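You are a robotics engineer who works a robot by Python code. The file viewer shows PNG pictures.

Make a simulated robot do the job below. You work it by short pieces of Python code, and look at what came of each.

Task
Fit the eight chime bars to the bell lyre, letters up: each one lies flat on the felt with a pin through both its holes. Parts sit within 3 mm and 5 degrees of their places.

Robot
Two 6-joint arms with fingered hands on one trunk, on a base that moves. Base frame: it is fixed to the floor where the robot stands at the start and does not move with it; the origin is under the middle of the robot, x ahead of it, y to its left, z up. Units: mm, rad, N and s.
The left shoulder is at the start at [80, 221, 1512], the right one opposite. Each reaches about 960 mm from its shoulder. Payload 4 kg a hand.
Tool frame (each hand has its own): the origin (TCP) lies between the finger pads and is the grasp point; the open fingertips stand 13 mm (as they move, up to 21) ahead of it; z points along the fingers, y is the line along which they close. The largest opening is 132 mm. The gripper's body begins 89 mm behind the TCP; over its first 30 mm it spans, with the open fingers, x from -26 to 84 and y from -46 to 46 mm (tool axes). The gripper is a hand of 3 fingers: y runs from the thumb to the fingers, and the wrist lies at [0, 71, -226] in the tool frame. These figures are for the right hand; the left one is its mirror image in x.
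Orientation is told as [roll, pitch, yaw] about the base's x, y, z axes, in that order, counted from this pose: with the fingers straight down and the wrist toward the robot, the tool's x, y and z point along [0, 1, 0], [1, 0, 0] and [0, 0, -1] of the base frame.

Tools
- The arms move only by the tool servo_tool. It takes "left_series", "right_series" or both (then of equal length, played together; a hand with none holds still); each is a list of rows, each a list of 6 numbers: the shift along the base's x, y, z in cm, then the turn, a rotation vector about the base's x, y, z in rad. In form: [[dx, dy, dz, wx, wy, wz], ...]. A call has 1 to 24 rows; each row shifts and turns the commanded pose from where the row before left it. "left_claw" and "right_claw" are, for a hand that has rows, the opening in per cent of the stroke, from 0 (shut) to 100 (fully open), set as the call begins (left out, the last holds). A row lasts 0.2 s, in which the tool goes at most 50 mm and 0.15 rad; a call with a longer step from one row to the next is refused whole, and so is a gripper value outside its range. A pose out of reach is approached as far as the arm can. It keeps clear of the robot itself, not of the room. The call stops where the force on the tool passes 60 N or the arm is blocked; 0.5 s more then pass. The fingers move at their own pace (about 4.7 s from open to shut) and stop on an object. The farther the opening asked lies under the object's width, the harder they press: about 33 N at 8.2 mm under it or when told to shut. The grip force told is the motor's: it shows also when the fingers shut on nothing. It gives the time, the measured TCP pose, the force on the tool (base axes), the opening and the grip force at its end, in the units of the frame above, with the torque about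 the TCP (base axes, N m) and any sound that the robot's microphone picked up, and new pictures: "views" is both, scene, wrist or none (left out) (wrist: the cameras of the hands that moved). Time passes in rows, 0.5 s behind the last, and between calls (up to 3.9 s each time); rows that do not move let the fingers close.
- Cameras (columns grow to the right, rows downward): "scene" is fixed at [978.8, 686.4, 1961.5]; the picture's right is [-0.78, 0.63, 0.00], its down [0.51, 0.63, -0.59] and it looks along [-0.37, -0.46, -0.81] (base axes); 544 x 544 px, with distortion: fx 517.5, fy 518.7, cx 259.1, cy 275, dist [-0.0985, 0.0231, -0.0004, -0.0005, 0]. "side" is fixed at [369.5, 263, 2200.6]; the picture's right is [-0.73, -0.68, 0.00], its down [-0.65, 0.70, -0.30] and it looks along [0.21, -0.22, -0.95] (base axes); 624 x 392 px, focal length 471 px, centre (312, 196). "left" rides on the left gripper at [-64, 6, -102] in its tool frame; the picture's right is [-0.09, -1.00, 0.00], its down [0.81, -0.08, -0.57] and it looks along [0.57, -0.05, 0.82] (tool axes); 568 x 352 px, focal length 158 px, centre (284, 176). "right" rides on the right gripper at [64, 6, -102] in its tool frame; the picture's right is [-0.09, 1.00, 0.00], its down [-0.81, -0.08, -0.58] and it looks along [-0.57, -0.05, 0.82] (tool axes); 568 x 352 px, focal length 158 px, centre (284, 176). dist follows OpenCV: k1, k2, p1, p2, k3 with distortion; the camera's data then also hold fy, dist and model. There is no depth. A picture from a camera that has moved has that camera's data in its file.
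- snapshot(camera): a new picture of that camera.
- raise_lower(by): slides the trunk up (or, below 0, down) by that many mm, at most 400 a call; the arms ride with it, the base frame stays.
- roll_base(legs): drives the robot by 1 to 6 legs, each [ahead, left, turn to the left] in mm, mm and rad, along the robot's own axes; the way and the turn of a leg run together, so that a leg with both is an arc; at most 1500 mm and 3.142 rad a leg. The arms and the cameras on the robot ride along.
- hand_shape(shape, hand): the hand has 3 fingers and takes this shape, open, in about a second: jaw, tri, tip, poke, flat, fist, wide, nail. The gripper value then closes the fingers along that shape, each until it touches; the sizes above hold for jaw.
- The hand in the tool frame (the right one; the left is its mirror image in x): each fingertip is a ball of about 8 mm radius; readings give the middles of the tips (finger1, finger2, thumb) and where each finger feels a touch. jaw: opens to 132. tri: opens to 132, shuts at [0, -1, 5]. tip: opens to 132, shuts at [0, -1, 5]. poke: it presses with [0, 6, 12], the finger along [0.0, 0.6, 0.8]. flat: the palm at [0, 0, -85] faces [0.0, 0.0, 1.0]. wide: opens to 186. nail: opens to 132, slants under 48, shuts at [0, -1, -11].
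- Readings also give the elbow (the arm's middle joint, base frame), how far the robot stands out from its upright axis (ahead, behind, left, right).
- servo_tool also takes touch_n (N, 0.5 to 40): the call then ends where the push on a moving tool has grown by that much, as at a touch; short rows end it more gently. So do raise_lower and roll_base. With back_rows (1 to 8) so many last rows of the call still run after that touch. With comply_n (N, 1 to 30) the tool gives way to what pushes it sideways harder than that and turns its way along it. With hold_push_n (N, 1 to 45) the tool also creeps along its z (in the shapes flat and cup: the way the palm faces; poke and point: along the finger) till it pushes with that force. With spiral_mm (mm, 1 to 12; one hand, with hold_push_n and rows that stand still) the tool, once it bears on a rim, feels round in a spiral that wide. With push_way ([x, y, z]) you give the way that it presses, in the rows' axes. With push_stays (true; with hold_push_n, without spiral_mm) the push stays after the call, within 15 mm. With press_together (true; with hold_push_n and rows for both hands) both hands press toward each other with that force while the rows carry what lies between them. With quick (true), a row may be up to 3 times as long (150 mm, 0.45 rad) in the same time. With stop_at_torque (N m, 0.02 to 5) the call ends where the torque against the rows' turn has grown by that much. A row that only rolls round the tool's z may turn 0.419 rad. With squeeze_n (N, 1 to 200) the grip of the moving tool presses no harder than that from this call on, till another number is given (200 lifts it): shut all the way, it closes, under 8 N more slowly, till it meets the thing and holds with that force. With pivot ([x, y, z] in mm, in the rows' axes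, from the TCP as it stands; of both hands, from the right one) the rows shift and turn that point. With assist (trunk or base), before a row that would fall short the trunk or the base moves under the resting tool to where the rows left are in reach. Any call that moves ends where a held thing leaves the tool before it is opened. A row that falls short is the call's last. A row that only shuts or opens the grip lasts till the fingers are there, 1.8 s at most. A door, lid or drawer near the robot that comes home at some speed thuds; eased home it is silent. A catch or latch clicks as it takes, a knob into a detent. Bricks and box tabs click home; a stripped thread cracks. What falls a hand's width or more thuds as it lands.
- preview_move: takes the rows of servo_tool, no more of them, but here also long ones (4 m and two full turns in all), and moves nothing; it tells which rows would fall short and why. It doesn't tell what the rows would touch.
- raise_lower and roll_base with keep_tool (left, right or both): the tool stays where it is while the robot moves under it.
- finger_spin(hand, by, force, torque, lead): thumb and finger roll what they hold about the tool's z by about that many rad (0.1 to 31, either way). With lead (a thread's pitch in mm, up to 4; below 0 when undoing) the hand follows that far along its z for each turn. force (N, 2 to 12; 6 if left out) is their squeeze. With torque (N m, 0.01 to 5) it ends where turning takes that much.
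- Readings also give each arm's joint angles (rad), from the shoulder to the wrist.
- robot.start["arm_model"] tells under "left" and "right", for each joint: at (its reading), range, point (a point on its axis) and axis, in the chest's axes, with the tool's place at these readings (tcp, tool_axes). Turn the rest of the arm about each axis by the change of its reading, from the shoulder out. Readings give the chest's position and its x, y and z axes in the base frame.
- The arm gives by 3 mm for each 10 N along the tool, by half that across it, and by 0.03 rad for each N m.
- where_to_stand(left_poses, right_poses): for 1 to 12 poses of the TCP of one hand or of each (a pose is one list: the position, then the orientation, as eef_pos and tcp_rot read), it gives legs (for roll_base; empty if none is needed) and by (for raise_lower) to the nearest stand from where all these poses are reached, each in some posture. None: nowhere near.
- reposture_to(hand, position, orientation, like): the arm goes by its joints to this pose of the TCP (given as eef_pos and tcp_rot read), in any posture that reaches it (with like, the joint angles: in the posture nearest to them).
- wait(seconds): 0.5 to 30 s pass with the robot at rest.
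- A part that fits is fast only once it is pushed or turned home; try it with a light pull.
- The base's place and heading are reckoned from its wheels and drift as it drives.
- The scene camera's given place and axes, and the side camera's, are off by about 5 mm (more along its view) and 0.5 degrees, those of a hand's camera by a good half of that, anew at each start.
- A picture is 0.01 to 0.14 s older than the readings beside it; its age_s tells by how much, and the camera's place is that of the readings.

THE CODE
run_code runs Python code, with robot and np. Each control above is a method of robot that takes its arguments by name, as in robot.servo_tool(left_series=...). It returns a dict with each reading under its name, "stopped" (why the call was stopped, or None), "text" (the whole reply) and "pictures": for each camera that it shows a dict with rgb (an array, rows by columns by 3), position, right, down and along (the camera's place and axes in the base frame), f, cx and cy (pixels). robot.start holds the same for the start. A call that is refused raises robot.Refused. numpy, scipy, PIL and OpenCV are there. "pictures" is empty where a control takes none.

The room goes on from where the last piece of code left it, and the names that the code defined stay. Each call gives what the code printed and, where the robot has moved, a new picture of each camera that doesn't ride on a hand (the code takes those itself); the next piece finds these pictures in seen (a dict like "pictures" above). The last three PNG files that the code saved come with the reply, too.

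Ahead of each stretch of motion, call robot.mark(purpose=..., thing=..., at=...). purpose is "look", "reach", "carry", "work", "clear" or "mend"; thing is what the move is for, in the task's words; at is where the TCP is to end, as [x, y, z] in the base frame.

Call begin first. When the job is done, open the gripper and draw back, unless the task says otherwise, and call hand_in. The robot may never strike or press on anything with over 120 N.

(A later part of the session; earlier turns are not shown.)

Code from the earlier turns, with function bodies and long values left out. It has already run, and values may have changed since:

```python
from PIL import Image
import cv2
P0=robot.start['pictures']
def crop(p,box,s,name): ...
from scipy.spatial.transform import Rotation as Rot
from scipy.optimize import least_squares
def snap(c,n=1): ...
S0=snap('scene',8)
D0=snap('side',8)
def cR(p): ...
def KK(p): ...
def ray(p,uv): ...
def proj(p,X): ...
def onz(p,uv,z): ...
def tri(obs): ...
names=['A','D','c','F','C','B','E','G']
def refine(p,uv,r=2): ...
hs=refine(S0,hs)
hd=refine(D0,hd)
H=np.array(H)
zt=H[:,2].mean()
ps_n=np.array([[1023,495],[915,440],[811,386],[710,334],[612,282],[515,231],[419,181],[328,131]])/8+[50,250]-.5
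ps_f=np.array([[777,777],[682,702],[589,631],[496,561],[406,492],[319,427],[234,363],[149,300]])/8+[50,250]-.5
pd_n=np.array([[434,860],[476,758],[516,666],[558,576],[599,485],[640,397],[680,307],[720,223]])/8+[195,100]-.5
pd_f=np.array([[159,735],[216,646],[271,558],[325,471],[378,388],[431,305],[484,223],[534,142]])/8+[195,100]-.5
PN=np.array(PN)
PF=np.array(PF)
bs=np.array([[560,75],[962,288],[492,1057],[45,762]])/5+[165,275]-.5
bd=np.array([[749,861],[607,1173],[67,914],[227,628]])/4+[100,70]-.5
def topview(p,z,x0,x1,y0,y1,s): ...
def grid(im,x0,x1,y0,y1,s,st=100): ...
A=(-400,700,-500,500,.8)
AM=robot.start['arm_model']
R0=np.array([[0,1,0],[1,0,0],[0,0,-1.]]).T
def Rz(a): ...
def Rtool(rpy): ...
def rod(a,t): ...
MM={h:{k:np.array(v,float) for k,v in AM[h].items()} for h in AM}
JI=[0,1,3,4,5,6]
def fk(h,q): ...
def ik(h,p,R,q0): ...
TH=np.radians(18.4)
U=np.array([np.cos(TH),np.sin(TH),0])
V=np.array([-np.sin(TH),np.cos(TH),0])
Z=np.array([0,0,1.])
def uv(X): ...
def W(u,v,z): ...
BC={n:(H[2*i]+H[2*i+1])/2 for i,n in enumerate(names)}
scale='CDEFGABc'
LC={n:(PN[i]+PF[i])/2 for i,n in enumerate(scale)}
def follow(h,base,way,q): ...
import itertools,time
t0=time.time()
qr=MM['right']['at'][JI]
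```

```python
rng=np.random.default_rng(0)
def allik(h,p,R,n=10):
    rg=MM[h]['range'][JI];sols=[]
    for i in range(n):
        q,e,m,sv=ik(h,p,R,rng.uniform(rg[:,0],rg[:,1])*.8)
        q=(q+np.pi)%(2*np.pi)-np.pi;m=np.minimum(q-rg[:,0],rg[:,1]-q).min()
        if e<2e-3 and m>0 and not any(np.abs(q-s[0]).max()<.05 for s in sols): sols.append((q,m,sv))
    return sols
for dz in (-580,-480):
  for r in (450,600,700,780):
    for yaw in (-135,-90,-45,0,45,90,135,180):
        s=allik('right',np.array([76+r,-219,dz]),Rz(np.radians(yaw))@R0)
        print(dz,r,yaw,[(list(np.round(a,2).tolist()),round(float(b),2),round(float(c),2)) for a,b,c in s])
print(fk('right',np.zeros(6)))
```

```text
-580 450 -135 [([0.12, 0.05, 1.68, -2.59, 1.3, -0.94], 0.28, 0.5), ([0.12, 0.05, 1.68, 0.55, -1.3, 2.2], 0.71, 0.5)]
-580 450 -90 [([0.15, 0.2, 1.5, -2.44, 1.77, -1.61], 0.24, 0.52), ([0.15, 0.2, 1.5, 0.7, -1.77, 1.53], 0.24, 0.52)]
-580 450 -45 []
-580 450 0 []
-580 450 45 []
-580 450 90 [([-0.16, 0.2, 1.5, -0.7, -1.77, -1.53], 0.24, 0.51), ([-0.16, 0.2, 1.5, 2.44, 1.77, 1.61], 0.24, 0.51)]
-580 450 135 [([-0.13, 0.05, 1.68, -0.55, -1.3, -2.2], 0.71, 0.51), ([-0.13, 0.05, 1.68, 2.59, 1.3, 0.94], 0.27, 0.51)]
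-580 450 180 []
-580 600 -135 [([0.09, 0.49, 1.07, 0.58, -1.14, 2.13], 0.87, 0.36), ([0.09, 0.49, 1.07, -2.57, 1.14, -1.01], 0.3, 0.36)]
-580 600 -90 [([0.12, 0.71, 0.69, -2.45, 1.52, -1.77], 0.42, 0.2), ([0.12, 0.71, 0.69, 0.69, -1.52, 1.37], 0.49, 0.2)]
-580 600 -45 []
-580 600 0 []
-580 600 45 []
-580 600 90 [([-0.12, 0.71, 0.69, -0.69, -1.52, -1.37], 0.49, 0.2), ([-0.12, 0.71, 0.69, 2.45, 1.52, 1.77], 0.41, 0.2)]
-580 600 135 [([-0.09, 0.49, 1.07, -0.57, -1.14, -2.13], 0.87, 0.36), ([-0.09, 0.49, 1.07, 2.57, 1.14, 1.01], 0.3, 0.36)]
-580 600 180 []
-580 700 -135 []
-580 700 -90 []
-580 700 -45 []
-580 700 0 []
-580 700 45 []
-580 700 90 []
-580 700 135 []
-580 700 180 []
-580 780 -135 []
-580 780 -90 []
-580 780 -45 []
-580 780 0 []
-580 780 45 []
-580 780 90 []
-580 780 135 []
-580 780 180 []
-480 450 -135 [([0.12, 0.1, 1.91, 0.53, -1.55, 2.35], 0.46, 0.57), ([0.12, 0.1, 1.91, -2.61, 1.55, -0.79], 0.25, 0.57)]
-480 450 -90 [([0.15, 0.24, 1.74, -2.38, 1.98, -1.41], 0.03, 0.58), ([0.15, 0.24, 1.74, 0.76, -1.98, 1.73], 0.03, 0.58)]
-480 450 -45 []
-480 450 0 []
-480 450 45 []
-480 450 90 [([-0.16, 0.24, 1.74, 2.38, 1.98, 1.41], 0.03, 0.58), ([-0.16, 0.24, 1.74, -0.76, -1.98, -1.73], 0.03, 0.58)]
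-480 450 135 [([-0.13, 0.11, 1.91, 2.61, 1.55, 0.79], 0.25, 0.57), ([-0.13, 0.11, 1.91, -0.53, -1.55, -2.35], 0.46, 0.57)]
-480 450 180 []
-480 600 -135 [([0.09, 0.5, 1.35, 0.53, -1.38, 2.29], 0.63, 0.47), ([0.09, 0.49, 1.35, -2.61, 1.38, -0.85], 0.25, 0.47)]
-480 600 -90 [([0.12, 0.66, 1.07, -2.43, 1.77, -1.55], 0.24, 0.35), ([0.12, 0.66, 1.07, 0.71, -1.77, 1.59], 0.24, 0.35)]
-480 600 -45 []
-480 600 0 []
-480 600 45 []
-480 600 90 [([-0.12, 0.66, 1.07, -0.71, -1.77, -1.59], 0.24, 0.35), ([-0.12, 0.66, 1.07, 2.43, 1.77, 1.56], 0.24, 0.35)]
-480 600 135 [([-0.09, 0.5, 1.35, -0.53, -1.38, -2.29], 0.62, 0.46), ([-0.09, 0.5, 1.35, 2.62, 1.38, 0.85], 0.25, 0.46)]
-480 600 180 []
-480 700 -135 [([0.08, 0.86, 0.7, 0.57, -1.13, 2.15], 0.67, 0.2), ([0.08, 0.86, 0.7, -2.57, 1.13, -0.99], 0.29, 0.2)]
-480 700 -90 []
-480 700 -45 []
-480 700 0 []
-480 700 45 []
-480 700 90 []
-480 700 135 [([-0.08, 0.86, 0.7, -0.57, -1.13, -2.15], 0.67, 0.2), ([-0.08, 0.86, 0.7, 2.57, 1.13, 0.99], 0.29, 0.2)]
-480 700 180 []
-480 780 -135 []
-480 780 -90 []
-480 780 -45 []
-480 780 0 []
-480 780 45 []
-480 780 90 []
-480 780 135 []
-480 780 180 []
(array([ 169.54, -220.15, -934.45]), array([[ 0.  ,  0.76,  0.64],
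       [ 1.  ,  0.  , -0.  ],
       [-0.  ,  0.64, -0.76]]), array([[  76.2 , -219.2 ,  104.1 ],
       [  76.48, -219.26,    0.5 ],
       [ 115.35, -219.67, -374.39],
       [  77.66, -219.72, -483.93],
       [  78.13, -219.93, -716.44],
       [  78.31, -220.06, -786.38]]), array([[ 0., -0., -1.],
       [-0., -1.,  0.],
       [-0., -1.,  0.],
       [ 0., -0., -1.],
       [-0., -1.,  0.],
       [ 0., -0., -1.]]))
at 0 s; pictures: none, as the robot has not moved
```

```python
X,e=tri([(P0['left'],[65,33]),(S0,[353,366]),(D0,[215,361])]);print('tray',uv(X),e)
print('back cab',uv(onz(S0,[[255,157],[340,192],[520,300]],0)))
print('red wall',uv(onz(S0,[[160,200],[245,135]],0)))
print('handle',uv(onz(S0,[[437,272],[538,320]],1420)), uv(onz(S0,[[422,300],[511,350]],1260)))
print('machine',uv(onz(D0,[[316,94]],972)),uv(onz(D0,[[316,46]],1150)),uv(onz(D0,[[316,46]],1200)))
best=[]
for bu,bv,tz in itertools.product((60,90,120),(40,80,120),(-30,0,30)):
    base=(bu,bv,TH+np.radians(30),tz);a,b=TH+np.pi,TH+np.pi/2
    way=[(LC['F']+60*Z,b),(LC['C']+50*Z,b),(BC['G']+50*Z,a),(BC['G'],a),(LC['c'],b),(LC['C'],b),(BC['A']+50*Z,a),(BC['A'],a)]
    r=follow('right',base,way,[.5,.5,1.2,-.7,-1.7,-1.5])
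    if r[:,0].max()<2e-3: print(bu,bv,tz,round(r[:,1].min(),2),round(r[:,2].min(),2),r[:,3:].min(0),r[:,3:].max(0))
```

```text
tray [634.99 256.37 976.96] [5.285126489343005, 10.278960558903904, 5.526529227926702]
back cab [[-736.19 -901.93    0.  ]
 [-750.8  -369.1     0.  ]
 [-594.08  661.6     0.  ]]
red wall [[ -182.76 -1139.15     0.  ]
 [ -866.83 -1057.7      0.  ]]
handle [[ 682.4   321.9  1420.  ]
 [ 682.42  459.18 1420.  ]] [[ 613.27  315.9  1260.  ]
 [ 623.97  471.42 1260.  ]]
machine [[ 715.81 -516.31  972.  ]] [[ 732.98 -550.85 1150.  ]] [[ 718.73 -518.31 1200.  ]]
60 40 -30 0.06 0.23 [-0.18 -0.02  0.75 -0.76 -1.94 -2.73] [ 0.86  0.84  2.15 -0.27 -0.94 -1.68]
60 40 0 0.12 0.17 [-0.18 -0.04  0.61 -0.74 -1.89 -2.7 ] [ 0.86  0.86  2.1  -0.28 -0.84 -1.62]
60 40 30 0.18 0.06 [-0.18 -0.06  0.35 -0.72 -1.83 -2.67] [ 0.86  0.95  2.04 -0.3  -0.67 -1.57]
60 80 -30 0.11 0.28 [-0.09 -0.08  0.87 -0.75 -1.9  -2.8 ] [ 0.93  0.78  2.22 -0.22 -0.98 -1.73]
60 80 0 0.16 0.23 [-0.09 -0.11  0.75 -0.73 -1.85 -2.78] [ 0.93  0.79  2.17 -0.23 -0.89 -1.68]
60 80 30 0.22 0.17 [-0.09 -0.13  0.6  -0.72 -1.79 -2.76] [ 0.93  0.82  2.11 -0.24 -0.77 -1.63]
60 120 -30 0.13 0.31 [ 0.02 -0.14  0.95 -0.73 -1.86 -2.87] [ 0.99  0.74  2.28 -0.18 -1.01 -1.79]
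60 120 0 0.14 0.28 [ 0.02 -0.16  0.85 -0.72 -1.8  -2.86] [ 0.99  0.73  2.22 -0.18 -0.92 -1.74]
60 120 30 0.16 0.22 [ 0.02 -0.18  0.72 -0.71 -1.74 -2.84] [ 0.99  0.76  2.16 -0.19 -0.81 -1.68]
90 40 -30 0.02 0.32 [-0.24 -0.08  0.97 -0.77 -1.98 -2.73] [ 0.88  0.73  2.22 -0.27 -1.05 -1.71]
90 40 0 0.08 0.28 [-0.24 -0.1   0.88 -0.75 -1.93 -2.71] [ 0.88  0.72  2.16 -0.28 -0.96 -1.65]
90 40 30 0.14 0.23 [-0.24 -0.12  0.76 -0.73 -1.87 -2.68] [ 0.88  0.74  2.1  -0.29 -0.86 -1.6 ]
90 80 -30 0.07 0.36 [-0.14 -0.15  1.06 -0.76 -1.94 -2.81] [ 0.95  0.68  2.29 -0.22 -1.07 -1.77]
90 80 0 0.12 0.33 [-0.14 -0.17  0.98 -0.74 -1.88 -2.79] [ 0.95  0.67  2.23 -0.23 -0.99 -1.71]
90 80 30 0.18 0.29 [-0.14 -0.19  0.87 -0.73 -1.82 -2.76] [ 0.95  0.67  2.17 -0.24 -0.9  -1.66]
90 120 -30 0.12 0.39 [-0.03 -0.21  1.13 -0.74 -1.89 -2.88] [ 1.01  0.65  2.35 -0.18 -1.09 -1.82]
90 120 0 0.14 0.36 [-0.03 -0.24  1.05 -0.73 -1.83 -2.86] [ 1.01  0.63  2.29 -0.18 -1.   -1.77]
90 120 30 0.16 0.32 [-0.03 -0.25  0.96 -0.72 -1.77 -2.84] [ 1.01  0.63  2.23 -0.19 -0.91 -1.71]
120 40 -30 -0.01 0.39 [-0.3  -0.13  1.15 -0.79 -2.02 -2.73] [ 0.9   0.64  2.28 -0.27 -1.13 -1.73]
120 40 0 0.05 0.36 [-0.3  -0.16  1.07 -0.76 -1.96 -2.71] [ 0.9   0.62  2.22 -0.28 -1.05 -1.67]
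120 40 30 0.1 0.33 [-0.3  -0.18  0.97 -0.74 -1.9  -2.69] [ 0.9   0.62  2.16 -0.29 -0.96 -1.62]
120 80 -30 0.04 0.43 [-0.21 -0.21  1.23 -0.77 -1.97 -2.8 ] [ 0.97  0.6   2.35 -0.23 -1.14 -1.79]
120 80 0 0.09 0.4 [-0.21 -0.24  1.15 -0.75 -1.91 -2.79] [ 0.97  0.58  2.29 -0.23 -1.06 -1.74]
120 80 30 0.15 0.37 [-0.21 -0.25  1.06 -0.73 -1.85 -2.77] [ 0.97  0.57  2.23 -0.24 -0.98 -1.68]
120 120 -30 0.09 0.4 [-0.09 -0.28  1.29 -0.75 -1.92 -2.87] [ 1.04  0.56  2.41 -0.18 -1.15 -1.85]
120 120 0 0.14 0.38 [-0.09 -0.31  1.22 -0.74 -1.86 -2.86] [ 1.04  0.54  2.35 -0.19 -1.07 -1.8 ]
120 120 30 0.16 0.37 [-0.09 -0.32  1.13 -0.72 -1.8  -2.84] [ 1.04  0.53  2.28 -0.2  -0.99 -1.74]
at 0 s; pictures: none, as the robot has not moved
```

```python
last=robot.start;LOG=[]
def pose(r=None):
    r=r or last;return np.array(r['right_eef_pos'],float),Rtool(r['right_tcp_rot'])
def show(r):
    p,R=pose(r);e=Rot.from_matrix(Rz(-TH)@R@R0.T).as_euler('xyz',degrees=True)
    print('t',r['t'],'uvz',uv(p),'rpy',e,'F',uv(r['right_force']),'M',uv(r['right_moment']),'open',r['right_opening'],'grip',r['right_gripper_force'],'tips',r['right_fingertips'],'stop',r['stopped'],{k:v for k,v in r.items() if k not in robot.start})
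def rows_to(pts,R1,speed=40,w=.12,nmin=2,rspan=(0,1),start=None,rad=25):
    p0,Ra=start or pose();P=[p0]+[np.array(p,float) for p in pts]
    Q=[P[0]]
    for a,b,c in zip(P[:-2],P[1:-1],P[2:]):
        l1,l2=np.linalg.norm(b-a),np.linalg.norm(c-b);s=b+(a-b)/l1*min(rad,l1*.5);e=b+(c-b)/l2*min(rad,l2*.5)
        Q+=[(1-t)**2*s+2*t*(1-t)*b+t*t*e for t in np.linspace(0,1,9)]
    Q=np.array(Q+[P[-1]]);L=np.r_[0,np.cumsum(np.linalg.norm(np.diff(Q,axis=0),axis=1))]
    rv=Rot.from_matrix(R1@Ra.T).as_rotvec()
    for n in range(nmin,25):
        t=np.linspace(0,1,n+1);s=.35*t+.65*(3*t*t-2*t**3)
        X=np.stack([np.interp(s*L[-1],L,Q[:,k]) for k in range(3)],1)
        f=np.clip((t-rspan[0])/(rspan[1]-rspan[0]),0,1);f=.6*f+.4*(3*f*f-2*f**3)
        dX=np.diff(X,axis=0);dR=np.diff(f)[:,None]*rv
        if np.linalg.norm(dX,axis=1).max()<=speed and np.linalg.norm(dR,axis=1).max()<=w:break
    return np.c_[dX/10,dR].tolist()
def servo(rows,**k):
    global last
    last=robot.servo_tool(right_series=rows,**k);LOG.append((rows,k,last));show(last);return last
tgt=np.array([415,-621,1083.])
rows=rows_to([tgt],Rz(np.radians(60))@R0)
pv=robot.preview_move(right_series=rows);print(len(rows),pv['text'])
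```

```text
11 right hand would fall short: row 2, 3, 4, 5, 6, 7, 8, 9, 10 (row 2: joint 5 at its end (1 is at the shoulder); short by 11.0 mm and 0.087 rad; another posture of the arm reaches the last pose; with assist the robot looks for a place from which the rows are in reach)
right fingertips at the last pose, as now bent (base frame): [[440.0, -549.0, 1080.0], [461.0, -561.0, 1080.0], [376.0, -684.0, 1081.0]]
at 0 s; pictures: scene, side
```

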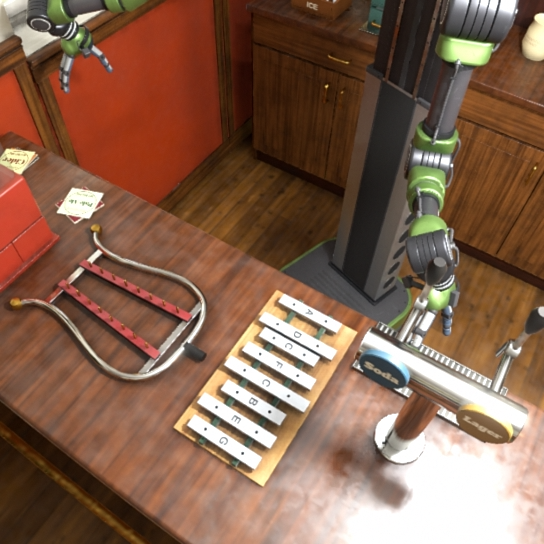

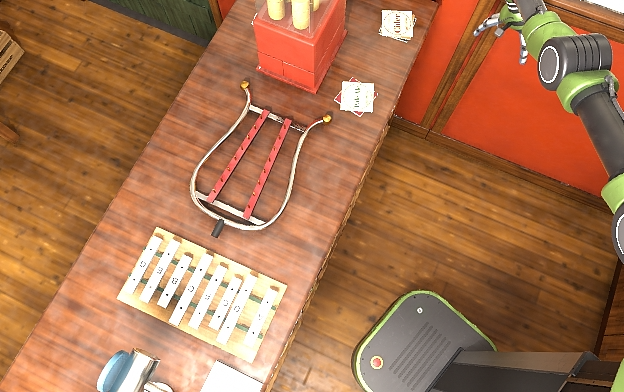

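```python
cp=np.array(last['chest position']);cA=np.array(last['chest axes']).T
q0=np.array(last['right_joint angles'])[JI];p0,Ra=pose()
off=p0-(cp+cA@fk('right',q0)[0]);print(off)
R1=Rz(np.radians(60))@R0;tgt=np.array([415,-621,1075.])
q1,e,m,sv=ik('right',cA.T@(tgt-off-cp),cA.T@R1,[.8,.4,1.5,-.7,-1.7,-1.9]);print(q1,e,m)
n=12;t=np.linspace(0,1,n+1);s=.4*t+.6*(3*t*t-2*t**3)
PP=[fk('right',q0+(q1-q0)*a)[:2] for a in s]
rows=[np.r_[cA@(b[0]-a[0])/10,cA@Rot.from_matrix(b[1]@a[1].T).as_rotvec()].tolist() for a,b in zip(PP[:-1],PP[1:])]
print(np.array(rows));pv=robot.preview_move(right_series=rows);print(pv['text'])
if 'fall short' not in pv['text']:
    robot.mark(purpose='reach',thing='chime bar G',at=tgt.tolist())
    servo(rows,right_claw=26)
    print(last['text'])
```

```text
[ 1.87 -0.22 -3.41]
[ 0.74  0.39  1.66 -0.7  -1.8  -2.04] 0.00011881652060189408 0.2057758374583627
[[ 0.32 -0.16 -0.46  0.01 -0.02  0.05]
 [ 0.32 -0.14 -0.6   0.01 -0.02  0.07]
 [ 0.15 -0.03 -0.63  0.01 -0.02  0.09]
 [-0.18  0.15 -0.57  0.   -0.02  0.1 ]
 [-0.61  0.38 -0.42 -0.   -0.02  0.11]
 [-1.08  0.62 -0.22 -0.01 -0.01  0.12]
 [-1.51  0.83  0.01 -0.01  0.    0.11]
 [-1.84  0.98  0.23 -0.01  0.01  0.11]
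 [-2.01  1.04  0.41 -0.02  0.02  0.1 ]
 [-1.98  1.01  0.52 -0.02  0.02  0.08]
 [-1.72  0.87  0.52 -0.02  0.02  0.06]
 [-1.25  0.63  0.42 -0.01  0.01  0.04]]
every row is in reach
right fingertips at the last pose, as now bent (base frame): [[439.0, -549.0, 1072.0], [460.0, -561.0, 1072.0], [375.0, -684.0, 1073.0]]
t 3.6 uvz [ 197.2  -718.16 1076.9 ] rpy [-0.   -0.11 41.47] F [ 0.66 -0.22  0.2 ] M [-0.03 -0.02 -0.01] open 33.1 grip 0.2 tips [[12.6, 25.6, 4.8], [-11.4, 24.5, 5.2], [-0.2, -25.8, 4.2]] stop None {"right joints allow a turn about the tool's z of": [0.349, -1.047]}
t: 3.6
left_eef_pos: [361.3, 508.0, 982.2]
left_tcp_rot: [0.375, -0.339, -0.065]
left_force: [-0.4, 0.8, -0.3]
left_moment: [0.01, 0.01, 0.0]
left_opening: 131.9
left_gripper_force: 0.1
left_shape: jaw
left_fingertips: [[-12.8, 74.2, 5.4], [12.1, 73.7, 4.2], [-0.3, -75.2, 3.8]]
left_joint angles: [0.651, -0.093, 0.0, 1.977, -0.508, -1.941, -0.7]
left_elbow: [83.9, 224.8, 1134.2]
right_eef_pos: [413.8, -619.2, 1076.9]
right_tcp_rot: [0.0, -0.002, 1.045]
right_force: [0.7, 0.0, 0.2]
right_moment: [-0.02, -0.03, -0.01]
right_opening: 33.1
right_gripper_force: 0.2
right_shape: jaw
right_fingertips: [[12.6, 25.6, 4.8], [-11.4, 24.5, 5.2], [-0.2, -25.8, 4.2]]
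right_joint angles: [0.744, 0.389, 0.0, 1.663, -0.7, -1.805, -2.046]
right_elbow: [215.1, -340.6, 1180.0]
right joints allow a turn about the tool's z of: [0.349, -1.047]
trunk travel left (down, up): [-764.0, 76.0]
robot x, y, heading: [-0.4, -0.8, -0.001]
stands out: [513.0, 290.0, 528.0, 683.0]
chest position: [2.8, 0.3, 1511.2]
chest axes: [[1.0, 0.0, -0.0018], [0.0, 1.0, 0.0005], [0.0018, -0.0005, 1.0]]
at 4 s; pictures: scene, side
```

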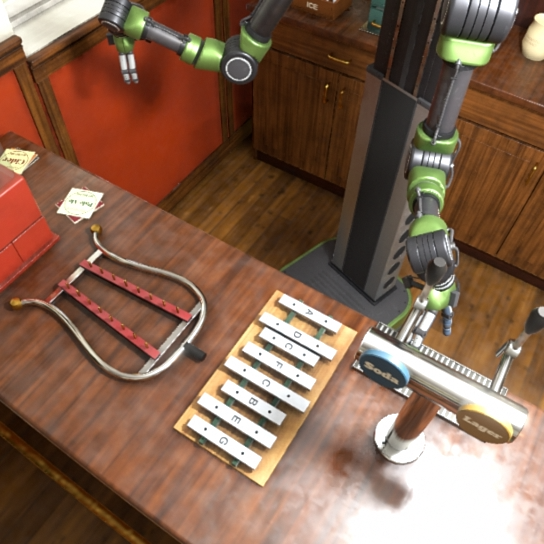

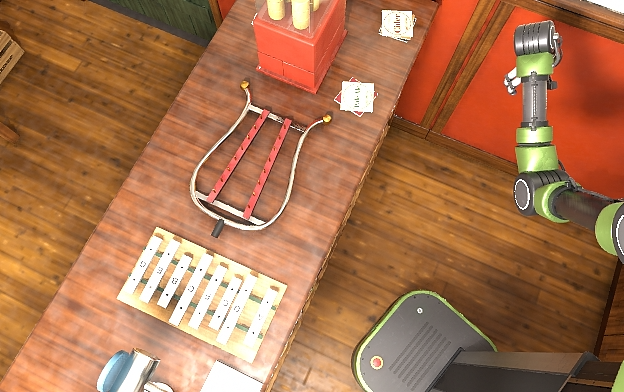

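```python
robot.mark(purpose='reach',thing='chime bar G',at=W(760,-230,1077).tolist())
last=robot.roll_base(legs=[[98,85,0.845]]);print(last['text']);show(last)
IM=[]
def shot(tag,n=4):
    p=snap('right',n);p['tag']=tag;p['tcp'],p['Rt']=pose();IM.append(p);return p
p=shot('l0');crop(p,(0,0,568,352),2.5,'a.png')
print(uv(np.r_[last['robot x, y, heading'][:2],0]))
```

```text
t: 6.4
left_eef_pos: [-76.7, 722.2, 981.8]
left_tcp_rot: [0.376, -0.339, 0.762]
left_force: [-0.2, -0.5, 1.2]
left_moment: [0.02, 0.0, 0.0]
left_opening: 131.9
left_gripper_force: 0.1
left_shape: jaw
left_fingertips: [[-12.8, 74.2, 5.4], [12.1, 73.7, 4.2], [-0.3, -75.2, 3.8]]
left_joint angles: [0.651, -0.094, 0.0, 1.977, -0.508, -1.941, -0.7]
left_elbow: [-52.2, 326.7, 1133.9]
right_eef_pos: [790.5, 0.3, 1076.9]
right_tcp_rot: [0.002, -0.002, 1.873]
right_force: [-0.1, 0.3, 0.1]
right_moment: [-0.02, -0.02, -0.01]
right_opening: 33.1
right_gripper_force: 0.0
right_shape: jaw
right_fingertips: [[12.6, 25.6, 4.8], [-11.4, 24.5, 5.2], [-0.2, -25.8, 4.2]]
right_joint angles: [0.744, 0.391, 0.0, 1.663, -0.7, -1.806, -2.046]
right_elbow: [450.1, 41.5, 1180.6]
trunk travel left (down, up): [-764.0, 76.0]
robot x, y, heading: [53.9, 113.4, 0.83]
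stands out: [513.0, 290.0, 527.0, 684.0]
chest position: [57.8, 115.1, 1510.2]
chest axes: [[0.6751, 0.7377, -0.0012], [-0.7377, 0.6751, 0.0012], [0.0017, 0.0001, 1.0]]
t 6.4 uvz [ 750.18 -249.24 1076.9 ] rpy [ 0.11 -0.11 88.91] F [-0.    0.32  0.1 ] M [-0.03 -0.01 -0.01] open 33.1 grip 0.0 tips [[12.6, 25.6, 4.8], [-11.4, 24.5, 5.2], [-0.2, -25.8, 4.2]] stop None {}
[86.94 90.59  0.  ]
at 6 s; pictures: scene, side, a.png
```

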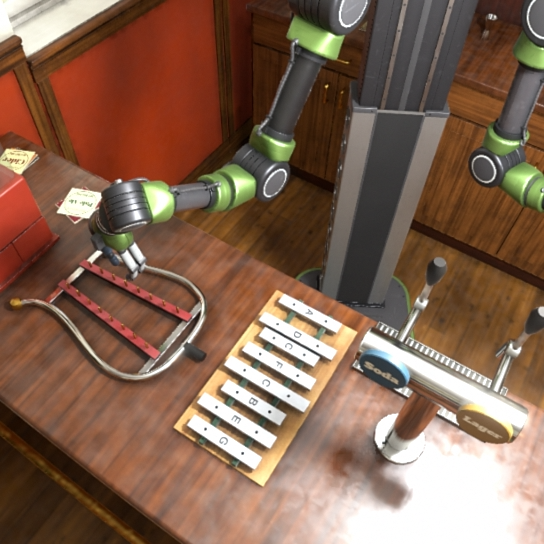

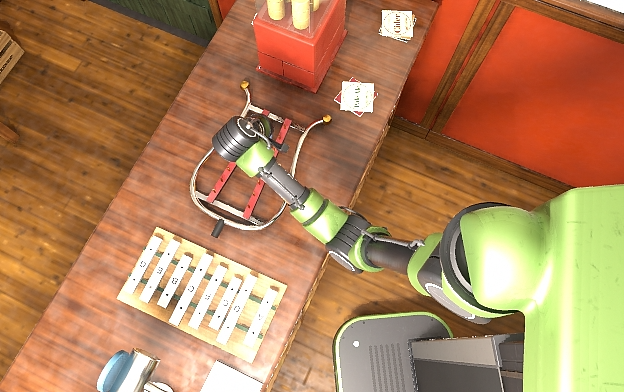

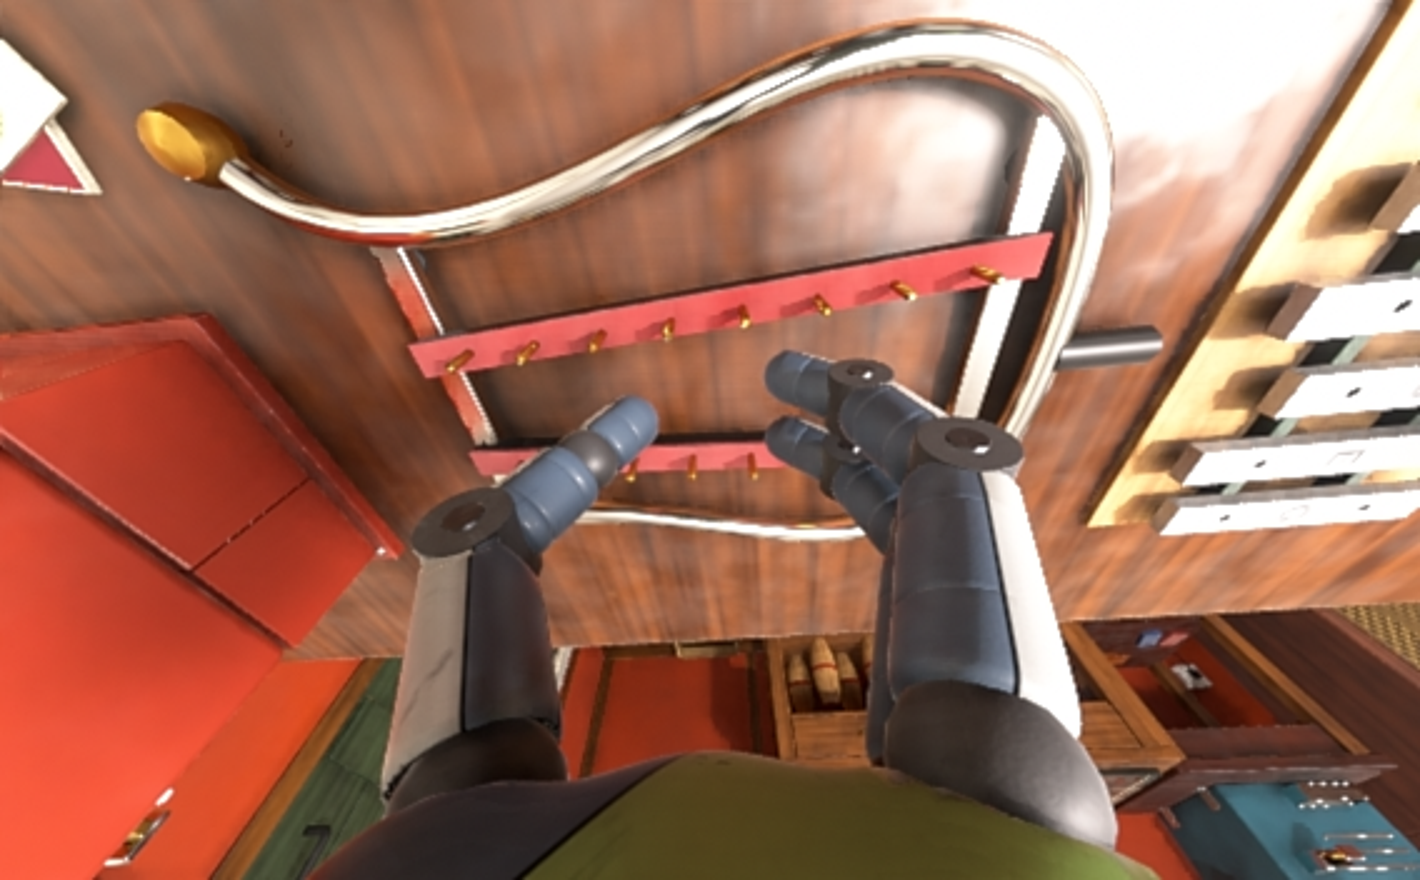

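```python
crop(p,(160,85,300,205),9,'a.png');crop(p,(290,85,430,205),9,'b.png');crop(p,(428,60,568,220),8,'c.png')
print(proj(p,PN),proj(p,PN+18*Z))
print((p['position']-p['tcp'])@p['Rt'],p['Rt'].T@cR(p))
```

```text
[[401.01 105.78]
 [364.53 112.8 ]
 [331.3  118.99]
 [298.45 124.12]
 [266.87 129.32]
 [236.33 134.1 ]
 [206.48 139.14]
 [178.24 143.34]] [[412.61 109.78]
 [372.34 117.39]
 [335.82 124.1 ]
 [299.81 129.59]
 [265.33 135.15]
 [232.1  140.24]
 [199.72 145.59]
 [169.16 150.05]]
[  62.3     5.32 -101.47] [[-0.09 -0.82 -0.57]
 [ 1.   -0.07 -0.05]
 [ 0.   -0.57  0.82]]
at 6 s; pictures: a.png, b.png, c.png
```

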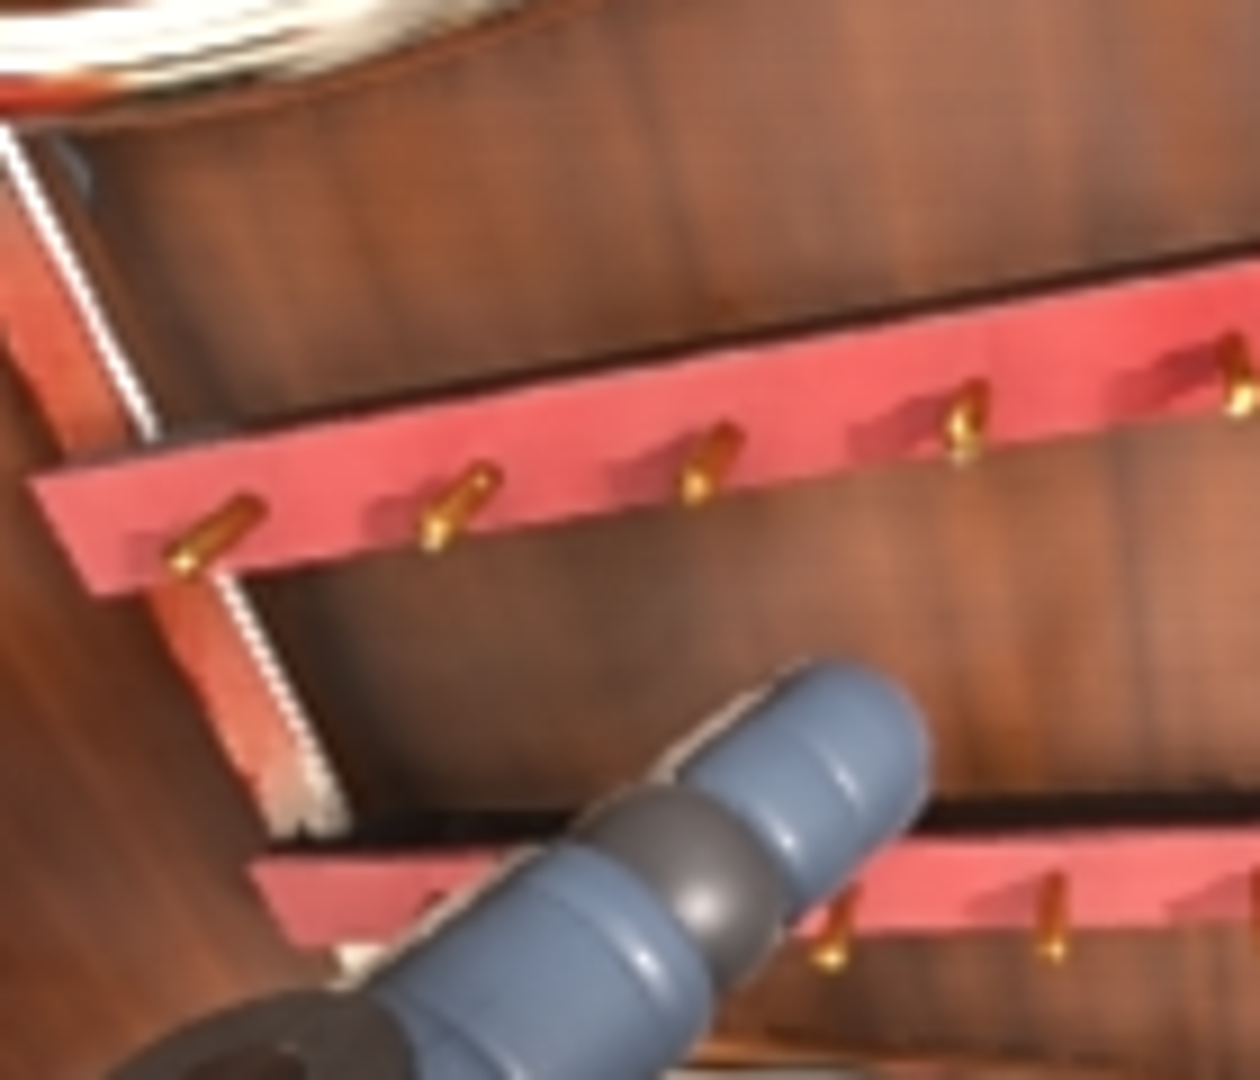

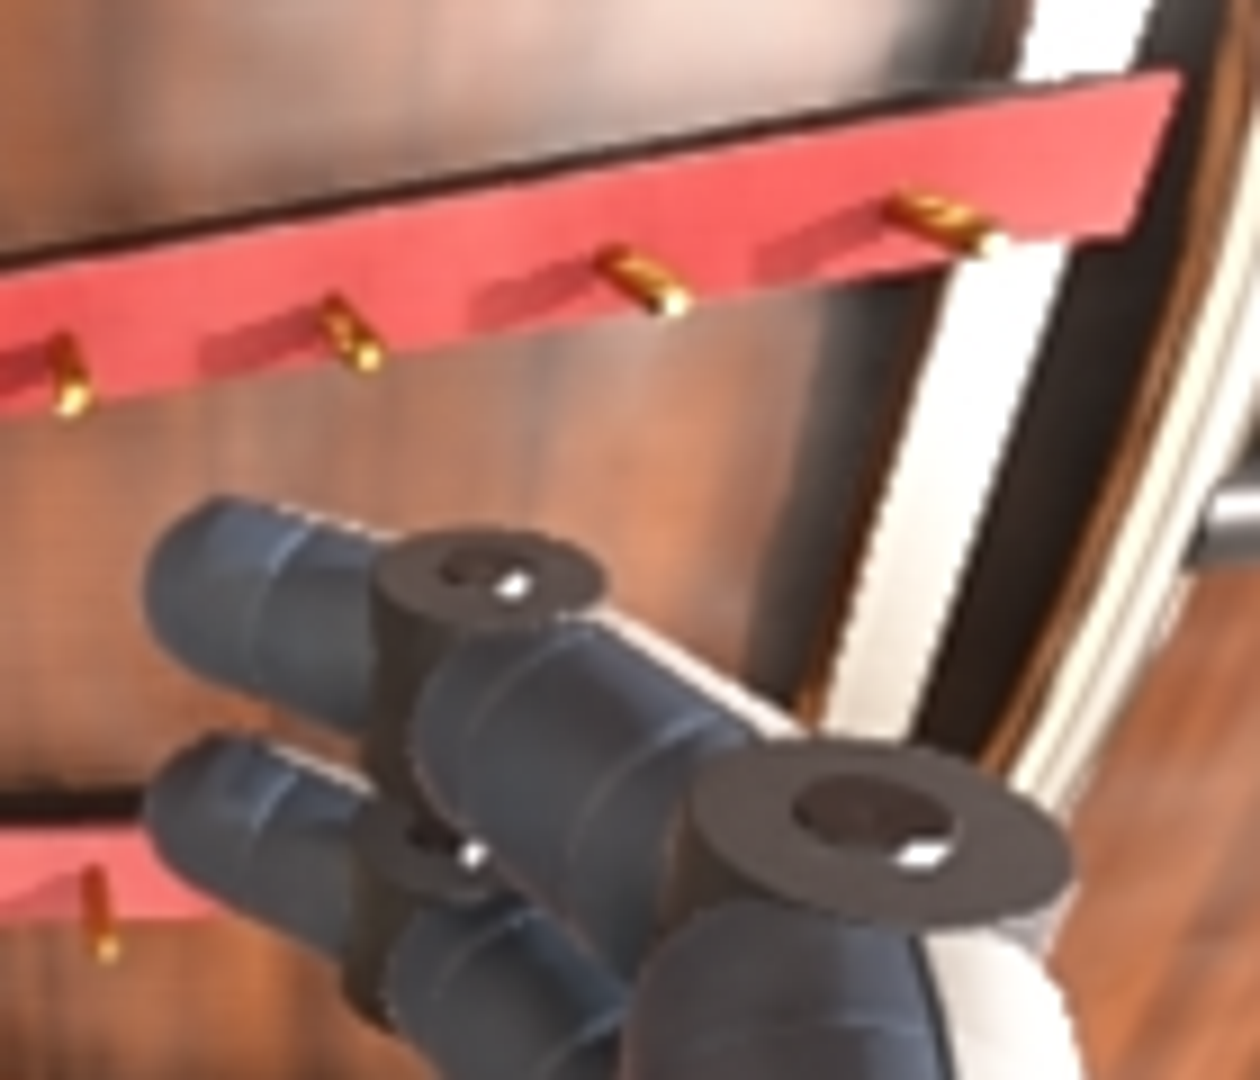

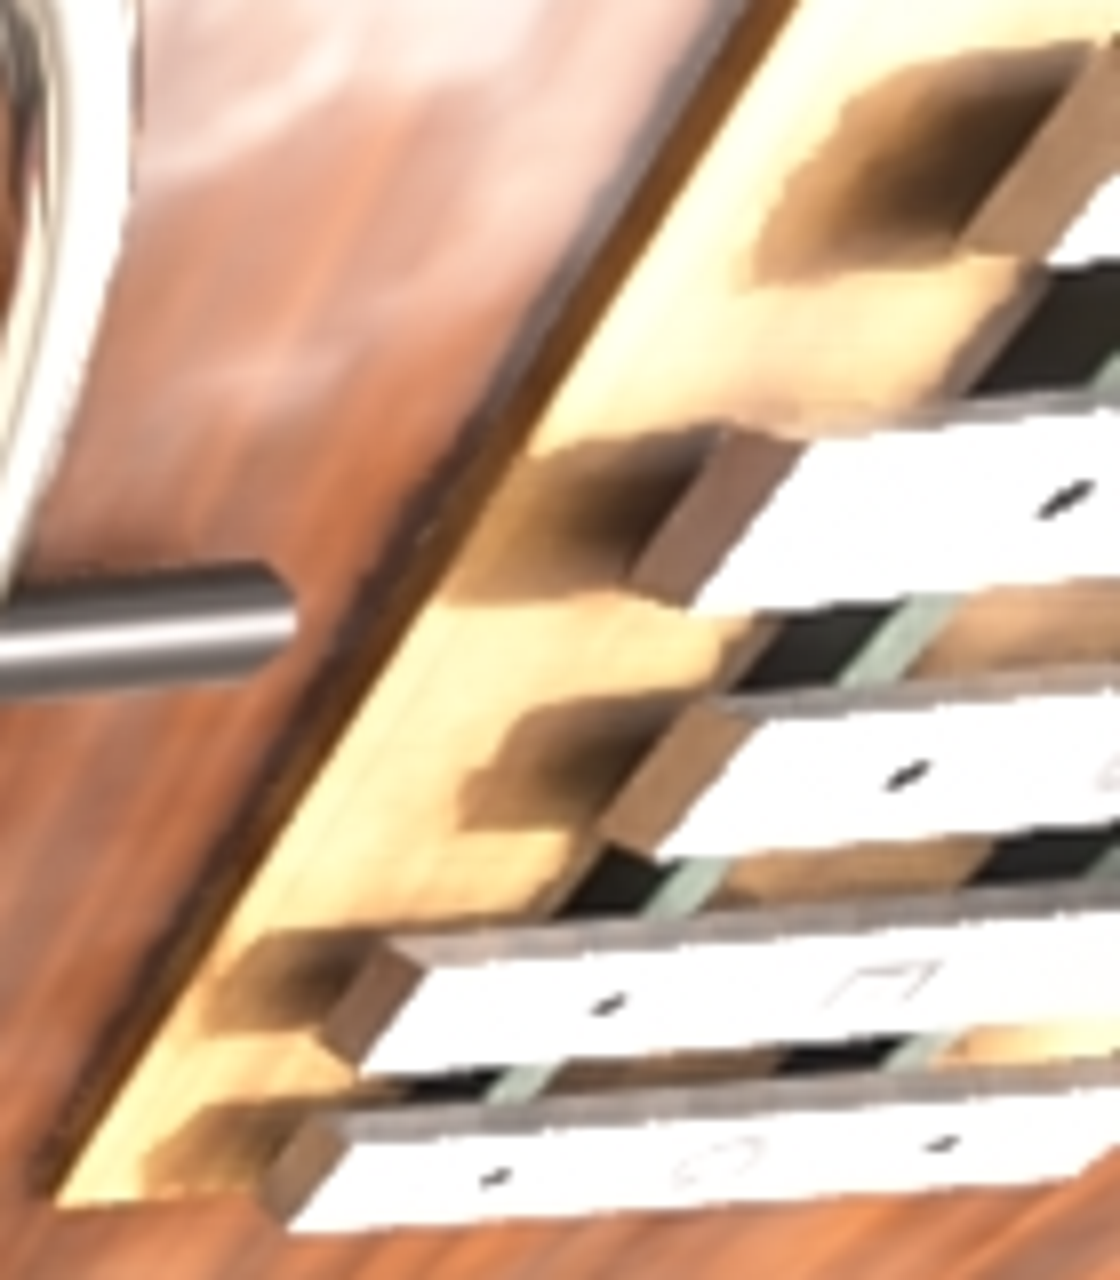

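```python
def px(pts,box,s): return np.array(pts,float)/s+np.array(box[:2])-.5
nb=np.vstack([px([[903,206],[615,260],[333,308],[63,350]],(290,85),9),px([[973,393],[725,437],[483,476],[247,510]],(160,85),9)])
nt=np.vstack([px([[990,240],[673,301],[368,355],[72,400]],(290,85),9),px([[961,447],[696,488],[433,532],[182,563]],(160,85),9)])
fb=np.vstack([px([[95,875]],(290,85),9),px([[1054,881]],(160,85),9)]) # F,G
hh=px([[1066,498],[907,775],[608,1004],[495,1177],[942,1143]],(428,60),8)
Xs=np.vstack([PN,PF[[3,4]],H[[8,10,12,14,15]]]);Xs[:10,2]=1004;Xs[10:,2]=1003
ob=np.vstack([nb,fb,hh])
c0=Xs.mean(0)
def T_(x,X): return (X-c0)@Rz(x[3]).T+c0+x[:3]
def f(x):
    X=T_(x,Xs);X[10:,2]+=x[4];return (proj(p,X)-ob).ravel()
r=least_squares(f,np.zeros(5));print(uv(r.x[:3]),r.x[3:]*[57.3,1],r.fun)
for n in scale: print(n,uv(T_(r.x,BC[n]))+[0,0,r.x[4]],uv(T_(r.x,LC[n])))
zf=1004+r.x[2];zb=1003+r.x[2]+r.x[4]
B_=onz(p,nb,zf)
print('pin h',[round(least_squares(lambda h:(proj(p,b+h*Z)[0]-t),[15]).x[0],1) for b,t in zip(B_,nt)])
tc=px([[808,441],[690,611],[766,720],[655,860],[430,969],[357,1076],[355,1144],[286,1232]],(428,60),8)
bc=px([[727,424],[626,585],[697,700],[598,832],[388,938],[320,1037],[320,1110],[255,1195]],(428,60),8)
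T=onz(p,tc,zb);print(uv(T))
print('thick',[round(least_squares(lambda h:(proj(p,b-h*Z)[0]-t),[15]).x[0],1) for b,t in zip(T,bc)])
print(uv(onz(p,hh,zb)))
fit0=r.x
tips=np.array(last['right_fingertips']);print(proj(p,p['tcp']+tips@p['Rt'].T), px([[235,592],[222,810]],(290,85),9),px([[840,748]],(160,85),9))
```

```text
[  4.65  -0.88 -18.14] [-0.03  6.09] [ 0.15 -0.25 -1.07 -0.05 -0.01 -0.    0.33  0.12  0.49  0.03  0.13 -0.42 -0.36 -0.12 -0.05 -0.07  0.06  0.48  0.55  0.5  -0.22 -0.34  0.17 -0.37  0.04  0.27
  0.28  0.26 -0.33  0.36]
C [776.44 124.02 990.73] [ 792.13 -127.35  984.43]
D [648.3  120.31 991.02] [ 792.02 -163.39  985.2 ]
E [871.77 116.75 990.73] [ 791.93 -198.46  985.92]
F [728.67 123.72 990.44] [ 791.67 -233.94  985.94]
G [919.23 121.12 990.77] [ 791.3  -269.13  986.48]
A [586.14 115.2  991.12] [ 790.95 -304.64  986.14]
B [823.89 124.32 990.15] [ 790.71 -340.61  985.85]
c [681.12 119.45 990.71] [ 790.35 -375.78  986.21]
pin h [np.float64(18.4), np.float64(18.4), np.float64(19.9), np.float64(20.2), np.float64(20.5), np.float64(18.0), np.float64(18.7), np.float64(17.5)]
[[764.43  29.14 990.95]
 [789.82  30.44 990.95]
 [811.05  55.87 990.95]
 [837.93  56.68 990.95]
 [858.97  31.88 990.95]
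 [885.51  33.36 990.95]
 [905.22  43.46 990.95]
 [931.78  43.53 990.95]]
thick [np.float64(9.5), np.float64(8.8), np.float64(9.2), np.float64(8.9), np.float64(8.3), np.float64(9.0), np.float64(8.4), np.float64(8.8)]
[[777.29  72.84 990.95]
 [824.54  86.81 990.95]
 [871.5   70.25 990.95]
 [918.68  78.08 990.95]
 [918.25 163.18 990.95]]
[[318.29 145.45]
 [315.84 172.73]
 [251.71 166.41]] [[315.61 150.28]
 [314.17 174.5 ]] [[252.83 167.61]]
at 6 s; pictures: none, as the robot has not moved
```

```python
print('tap end',uv(onz(D0,[[134,348],[148,353],[160,361]],1260)))
def RY(deg): return Rz(TH+np.radians(deg))@R0
tg=W(918,121,1035)
rows=rows_to([W(905,100,1065),tg],RY(180),speed=45,rad=60)
pv=robot.preview_move(right_series=rows);print(len(rows),pv['text'])
if 'fall short' not in pv['text']:
    robot.mark(purpose='reach',thing='chime bar G',at=W(918,121,995).tolist())
    servo(rows);p=shot('hG');crop(p,(0,0,568,352),2.5,'a.png')
    print((p['position']-p['tcp'])@p['Rt'],Rot.from_matrix((p['Rt'].T@cR(p))@(IM[0]['Rt'].T@cR(IM[0])).T).as_rotvec()*57.3)
```

```text
tap end [[ 740.49  275.04 1260.  ]
 [ 711.68  271.84 1260.  ]
 [ 683.79  274.88 1260.  ]]
16 every row is in reach
right fingertips at the last pose, as now bent (base frame): [[813.0, 386.0, 1030.0], [806.0, 409.0, 1030.0], [858.0, 414.0, 1031.0]]
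t 10.2 uvz [ 918.79  121.71 1034.  ] rpy [  0.11   0.11 179.74] F [ 0.79 -0.47 -0.3 ] M [-0.01  0.   -0.01] open 33.1 grip 0.1 tips [[12.6, 25.6, 4.8], [-11.4, 24.5, 5.2], [-0.2, -25.8, 4.2]] stop None {"right joints allow a turn about the tool's z of": [1.222, -0.175]}
[  63.86    5.92 -102.38] [0.01 0.02 0.06]
at 10 s; pictures: scene, side, a.png
```

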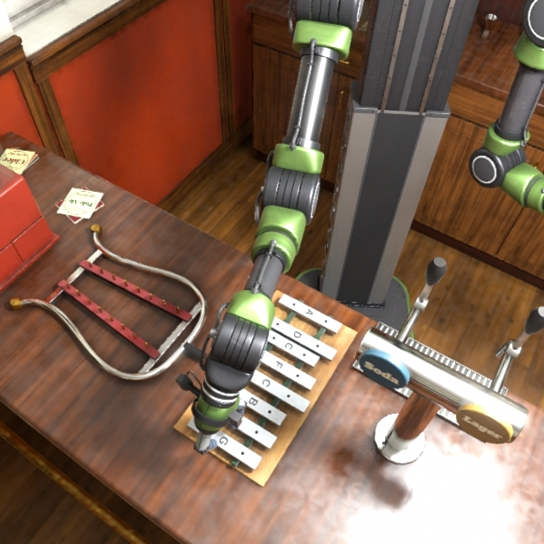

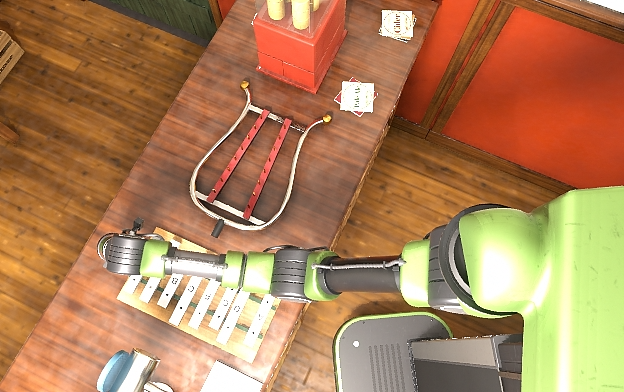

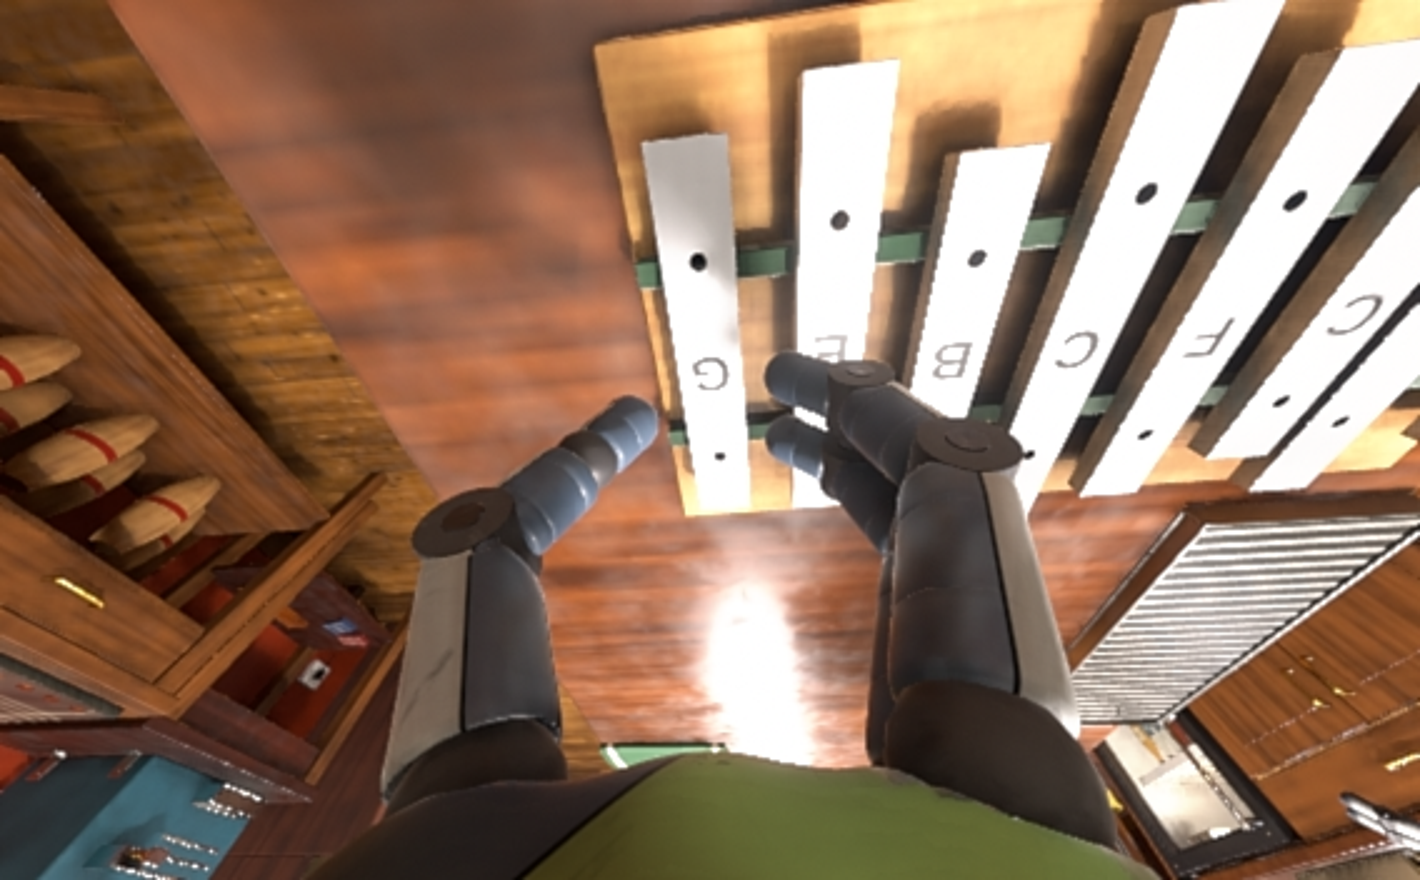

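```python
from scipy import ndimage as ndi
def hole(p,uv0,R=7):
    g=p['f32'].mean(2);u,v=int(round(uv0[0])),int(round(uv0[1]))
    w=g[v-R:v+R+1,u-R:u+R+1];yy,xx=np.mgrid[v-R:v+R+1,u-R:u+R+1]
    sm=ndi.gaussian_filter(w,.7)+6*np.hypot(xx-uv0[0],yy-uv0[1]);i,j=np.unravel_index(sm.argmin(),w.shape)
    lo=w[max(i-1,0):i+2,max(j-1,0):j+2].min();hi=np.percentile(w,75)
    lab,_=ndi.label(w<(lo+hi)/2);m=lab==lab[i,j];md=ndi.binary_dilation(m,np.ones((3,3)))
    ring=ndi.binary_dilation(md,np.ones((3,3)))&~md;hi=np.median(w[ring]);lo=np.median(w[m]) if m.sum()>12 else lo
    a=np.clip((hi-w)/(hi-lo),0,1)*md
    return np.array([(a*xx).sum()/a.sum(),(a*yy).sum()/a.sum()]),a.sum()
for q in IM: q['cx']=283.5;q['cy']=175.5
def shot(tag,n=4):
    p=snap('right',n);p['tag']=tag;p['tcp'],p['Rt']=pose();p['cx']=283.5;p['cy']=175.5;p['tips']=np.array(last['right_fingertips']);IM.append(p);return p
OBS=[] # (image, kind, name, side, uv, sigma)
g1={('G',0):(698,261),('G',1):(720,456),('E',0):(840,219),('B',0):(977,258),('C',0):(1146,193),('F',0):(1295,200),('F',1):(1146,434),('c',1):(1281,401),('D',1):(1341,421)}
for (n,s),a in g1.items():
    c,ar=hole(IM[1],np.array(a)/2.5-.5);OBS.append((1,'h',n,s,c,.2));print(n,s,c,ar)
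for (n,s),a in zip([('C',0),('B',0),('E',0),('G',0),('G',1)],hh):
    c,ar=hole(IM[0],a,5);OBS.append((0,'h',n,s,c,.3));print(n,s,c,a)
for i,n in enumerate(names):
    for s in (0,1): OBS+=[('S','h',n,s,hs[2*i+s],.15),('D','h',n,s,hd[2*i+s],.25)]
for i,n in enumerate(scale):
    OBS+=[('S','b',n,0,ps_n[i],.6),('S','b',n,1,ps_f[i],.6),('D','b',n,0,pd_n[i],.6),('D','b',n,1,pd_f[i],.6),(0,'b',n,0,nb[i],.5),(0,'t',n,0,nt[i],.5)]
OBS+=[(0,'b','F',1,fb[0],.5),(0,'b','G',1,fb[1],.5)]
crop(IM[1],(225,130,345,200),11,'a.png');crop(IM[0],(225,130,345,200),11,'b.png');crop(IM[1],(250,45,370,125),10,'c.png')
```

```text
G 0 [279.08 104.26] 39.98049
G 1 [287.54 182.08] 8.801064
E 0 [335.45  87.71] 43.020973
B 0 [390.37 102.92] 34.88522
C 0 [458.15  76.98] 47.288414
F 0 [517.64  79.95] 44.886646
F 1 [457.62 173.42] 11.479607
c 1 [512.08 160.13] 16.943409
D 1 [535.75 168.25] 15.5321045
C 0 [560.75 121.92] [560.75 121.75]
B 0 [540.99 156.47] [540.88 156.38]
E 0 [503.67 185.18] [503.5 185. ]
G 0 [489.53 206.77] [489.38 206.62]
G 1 [545.35 202.57] [545.25 202.38]
at 10 s; pictures: a.png, b.png, c.png
```

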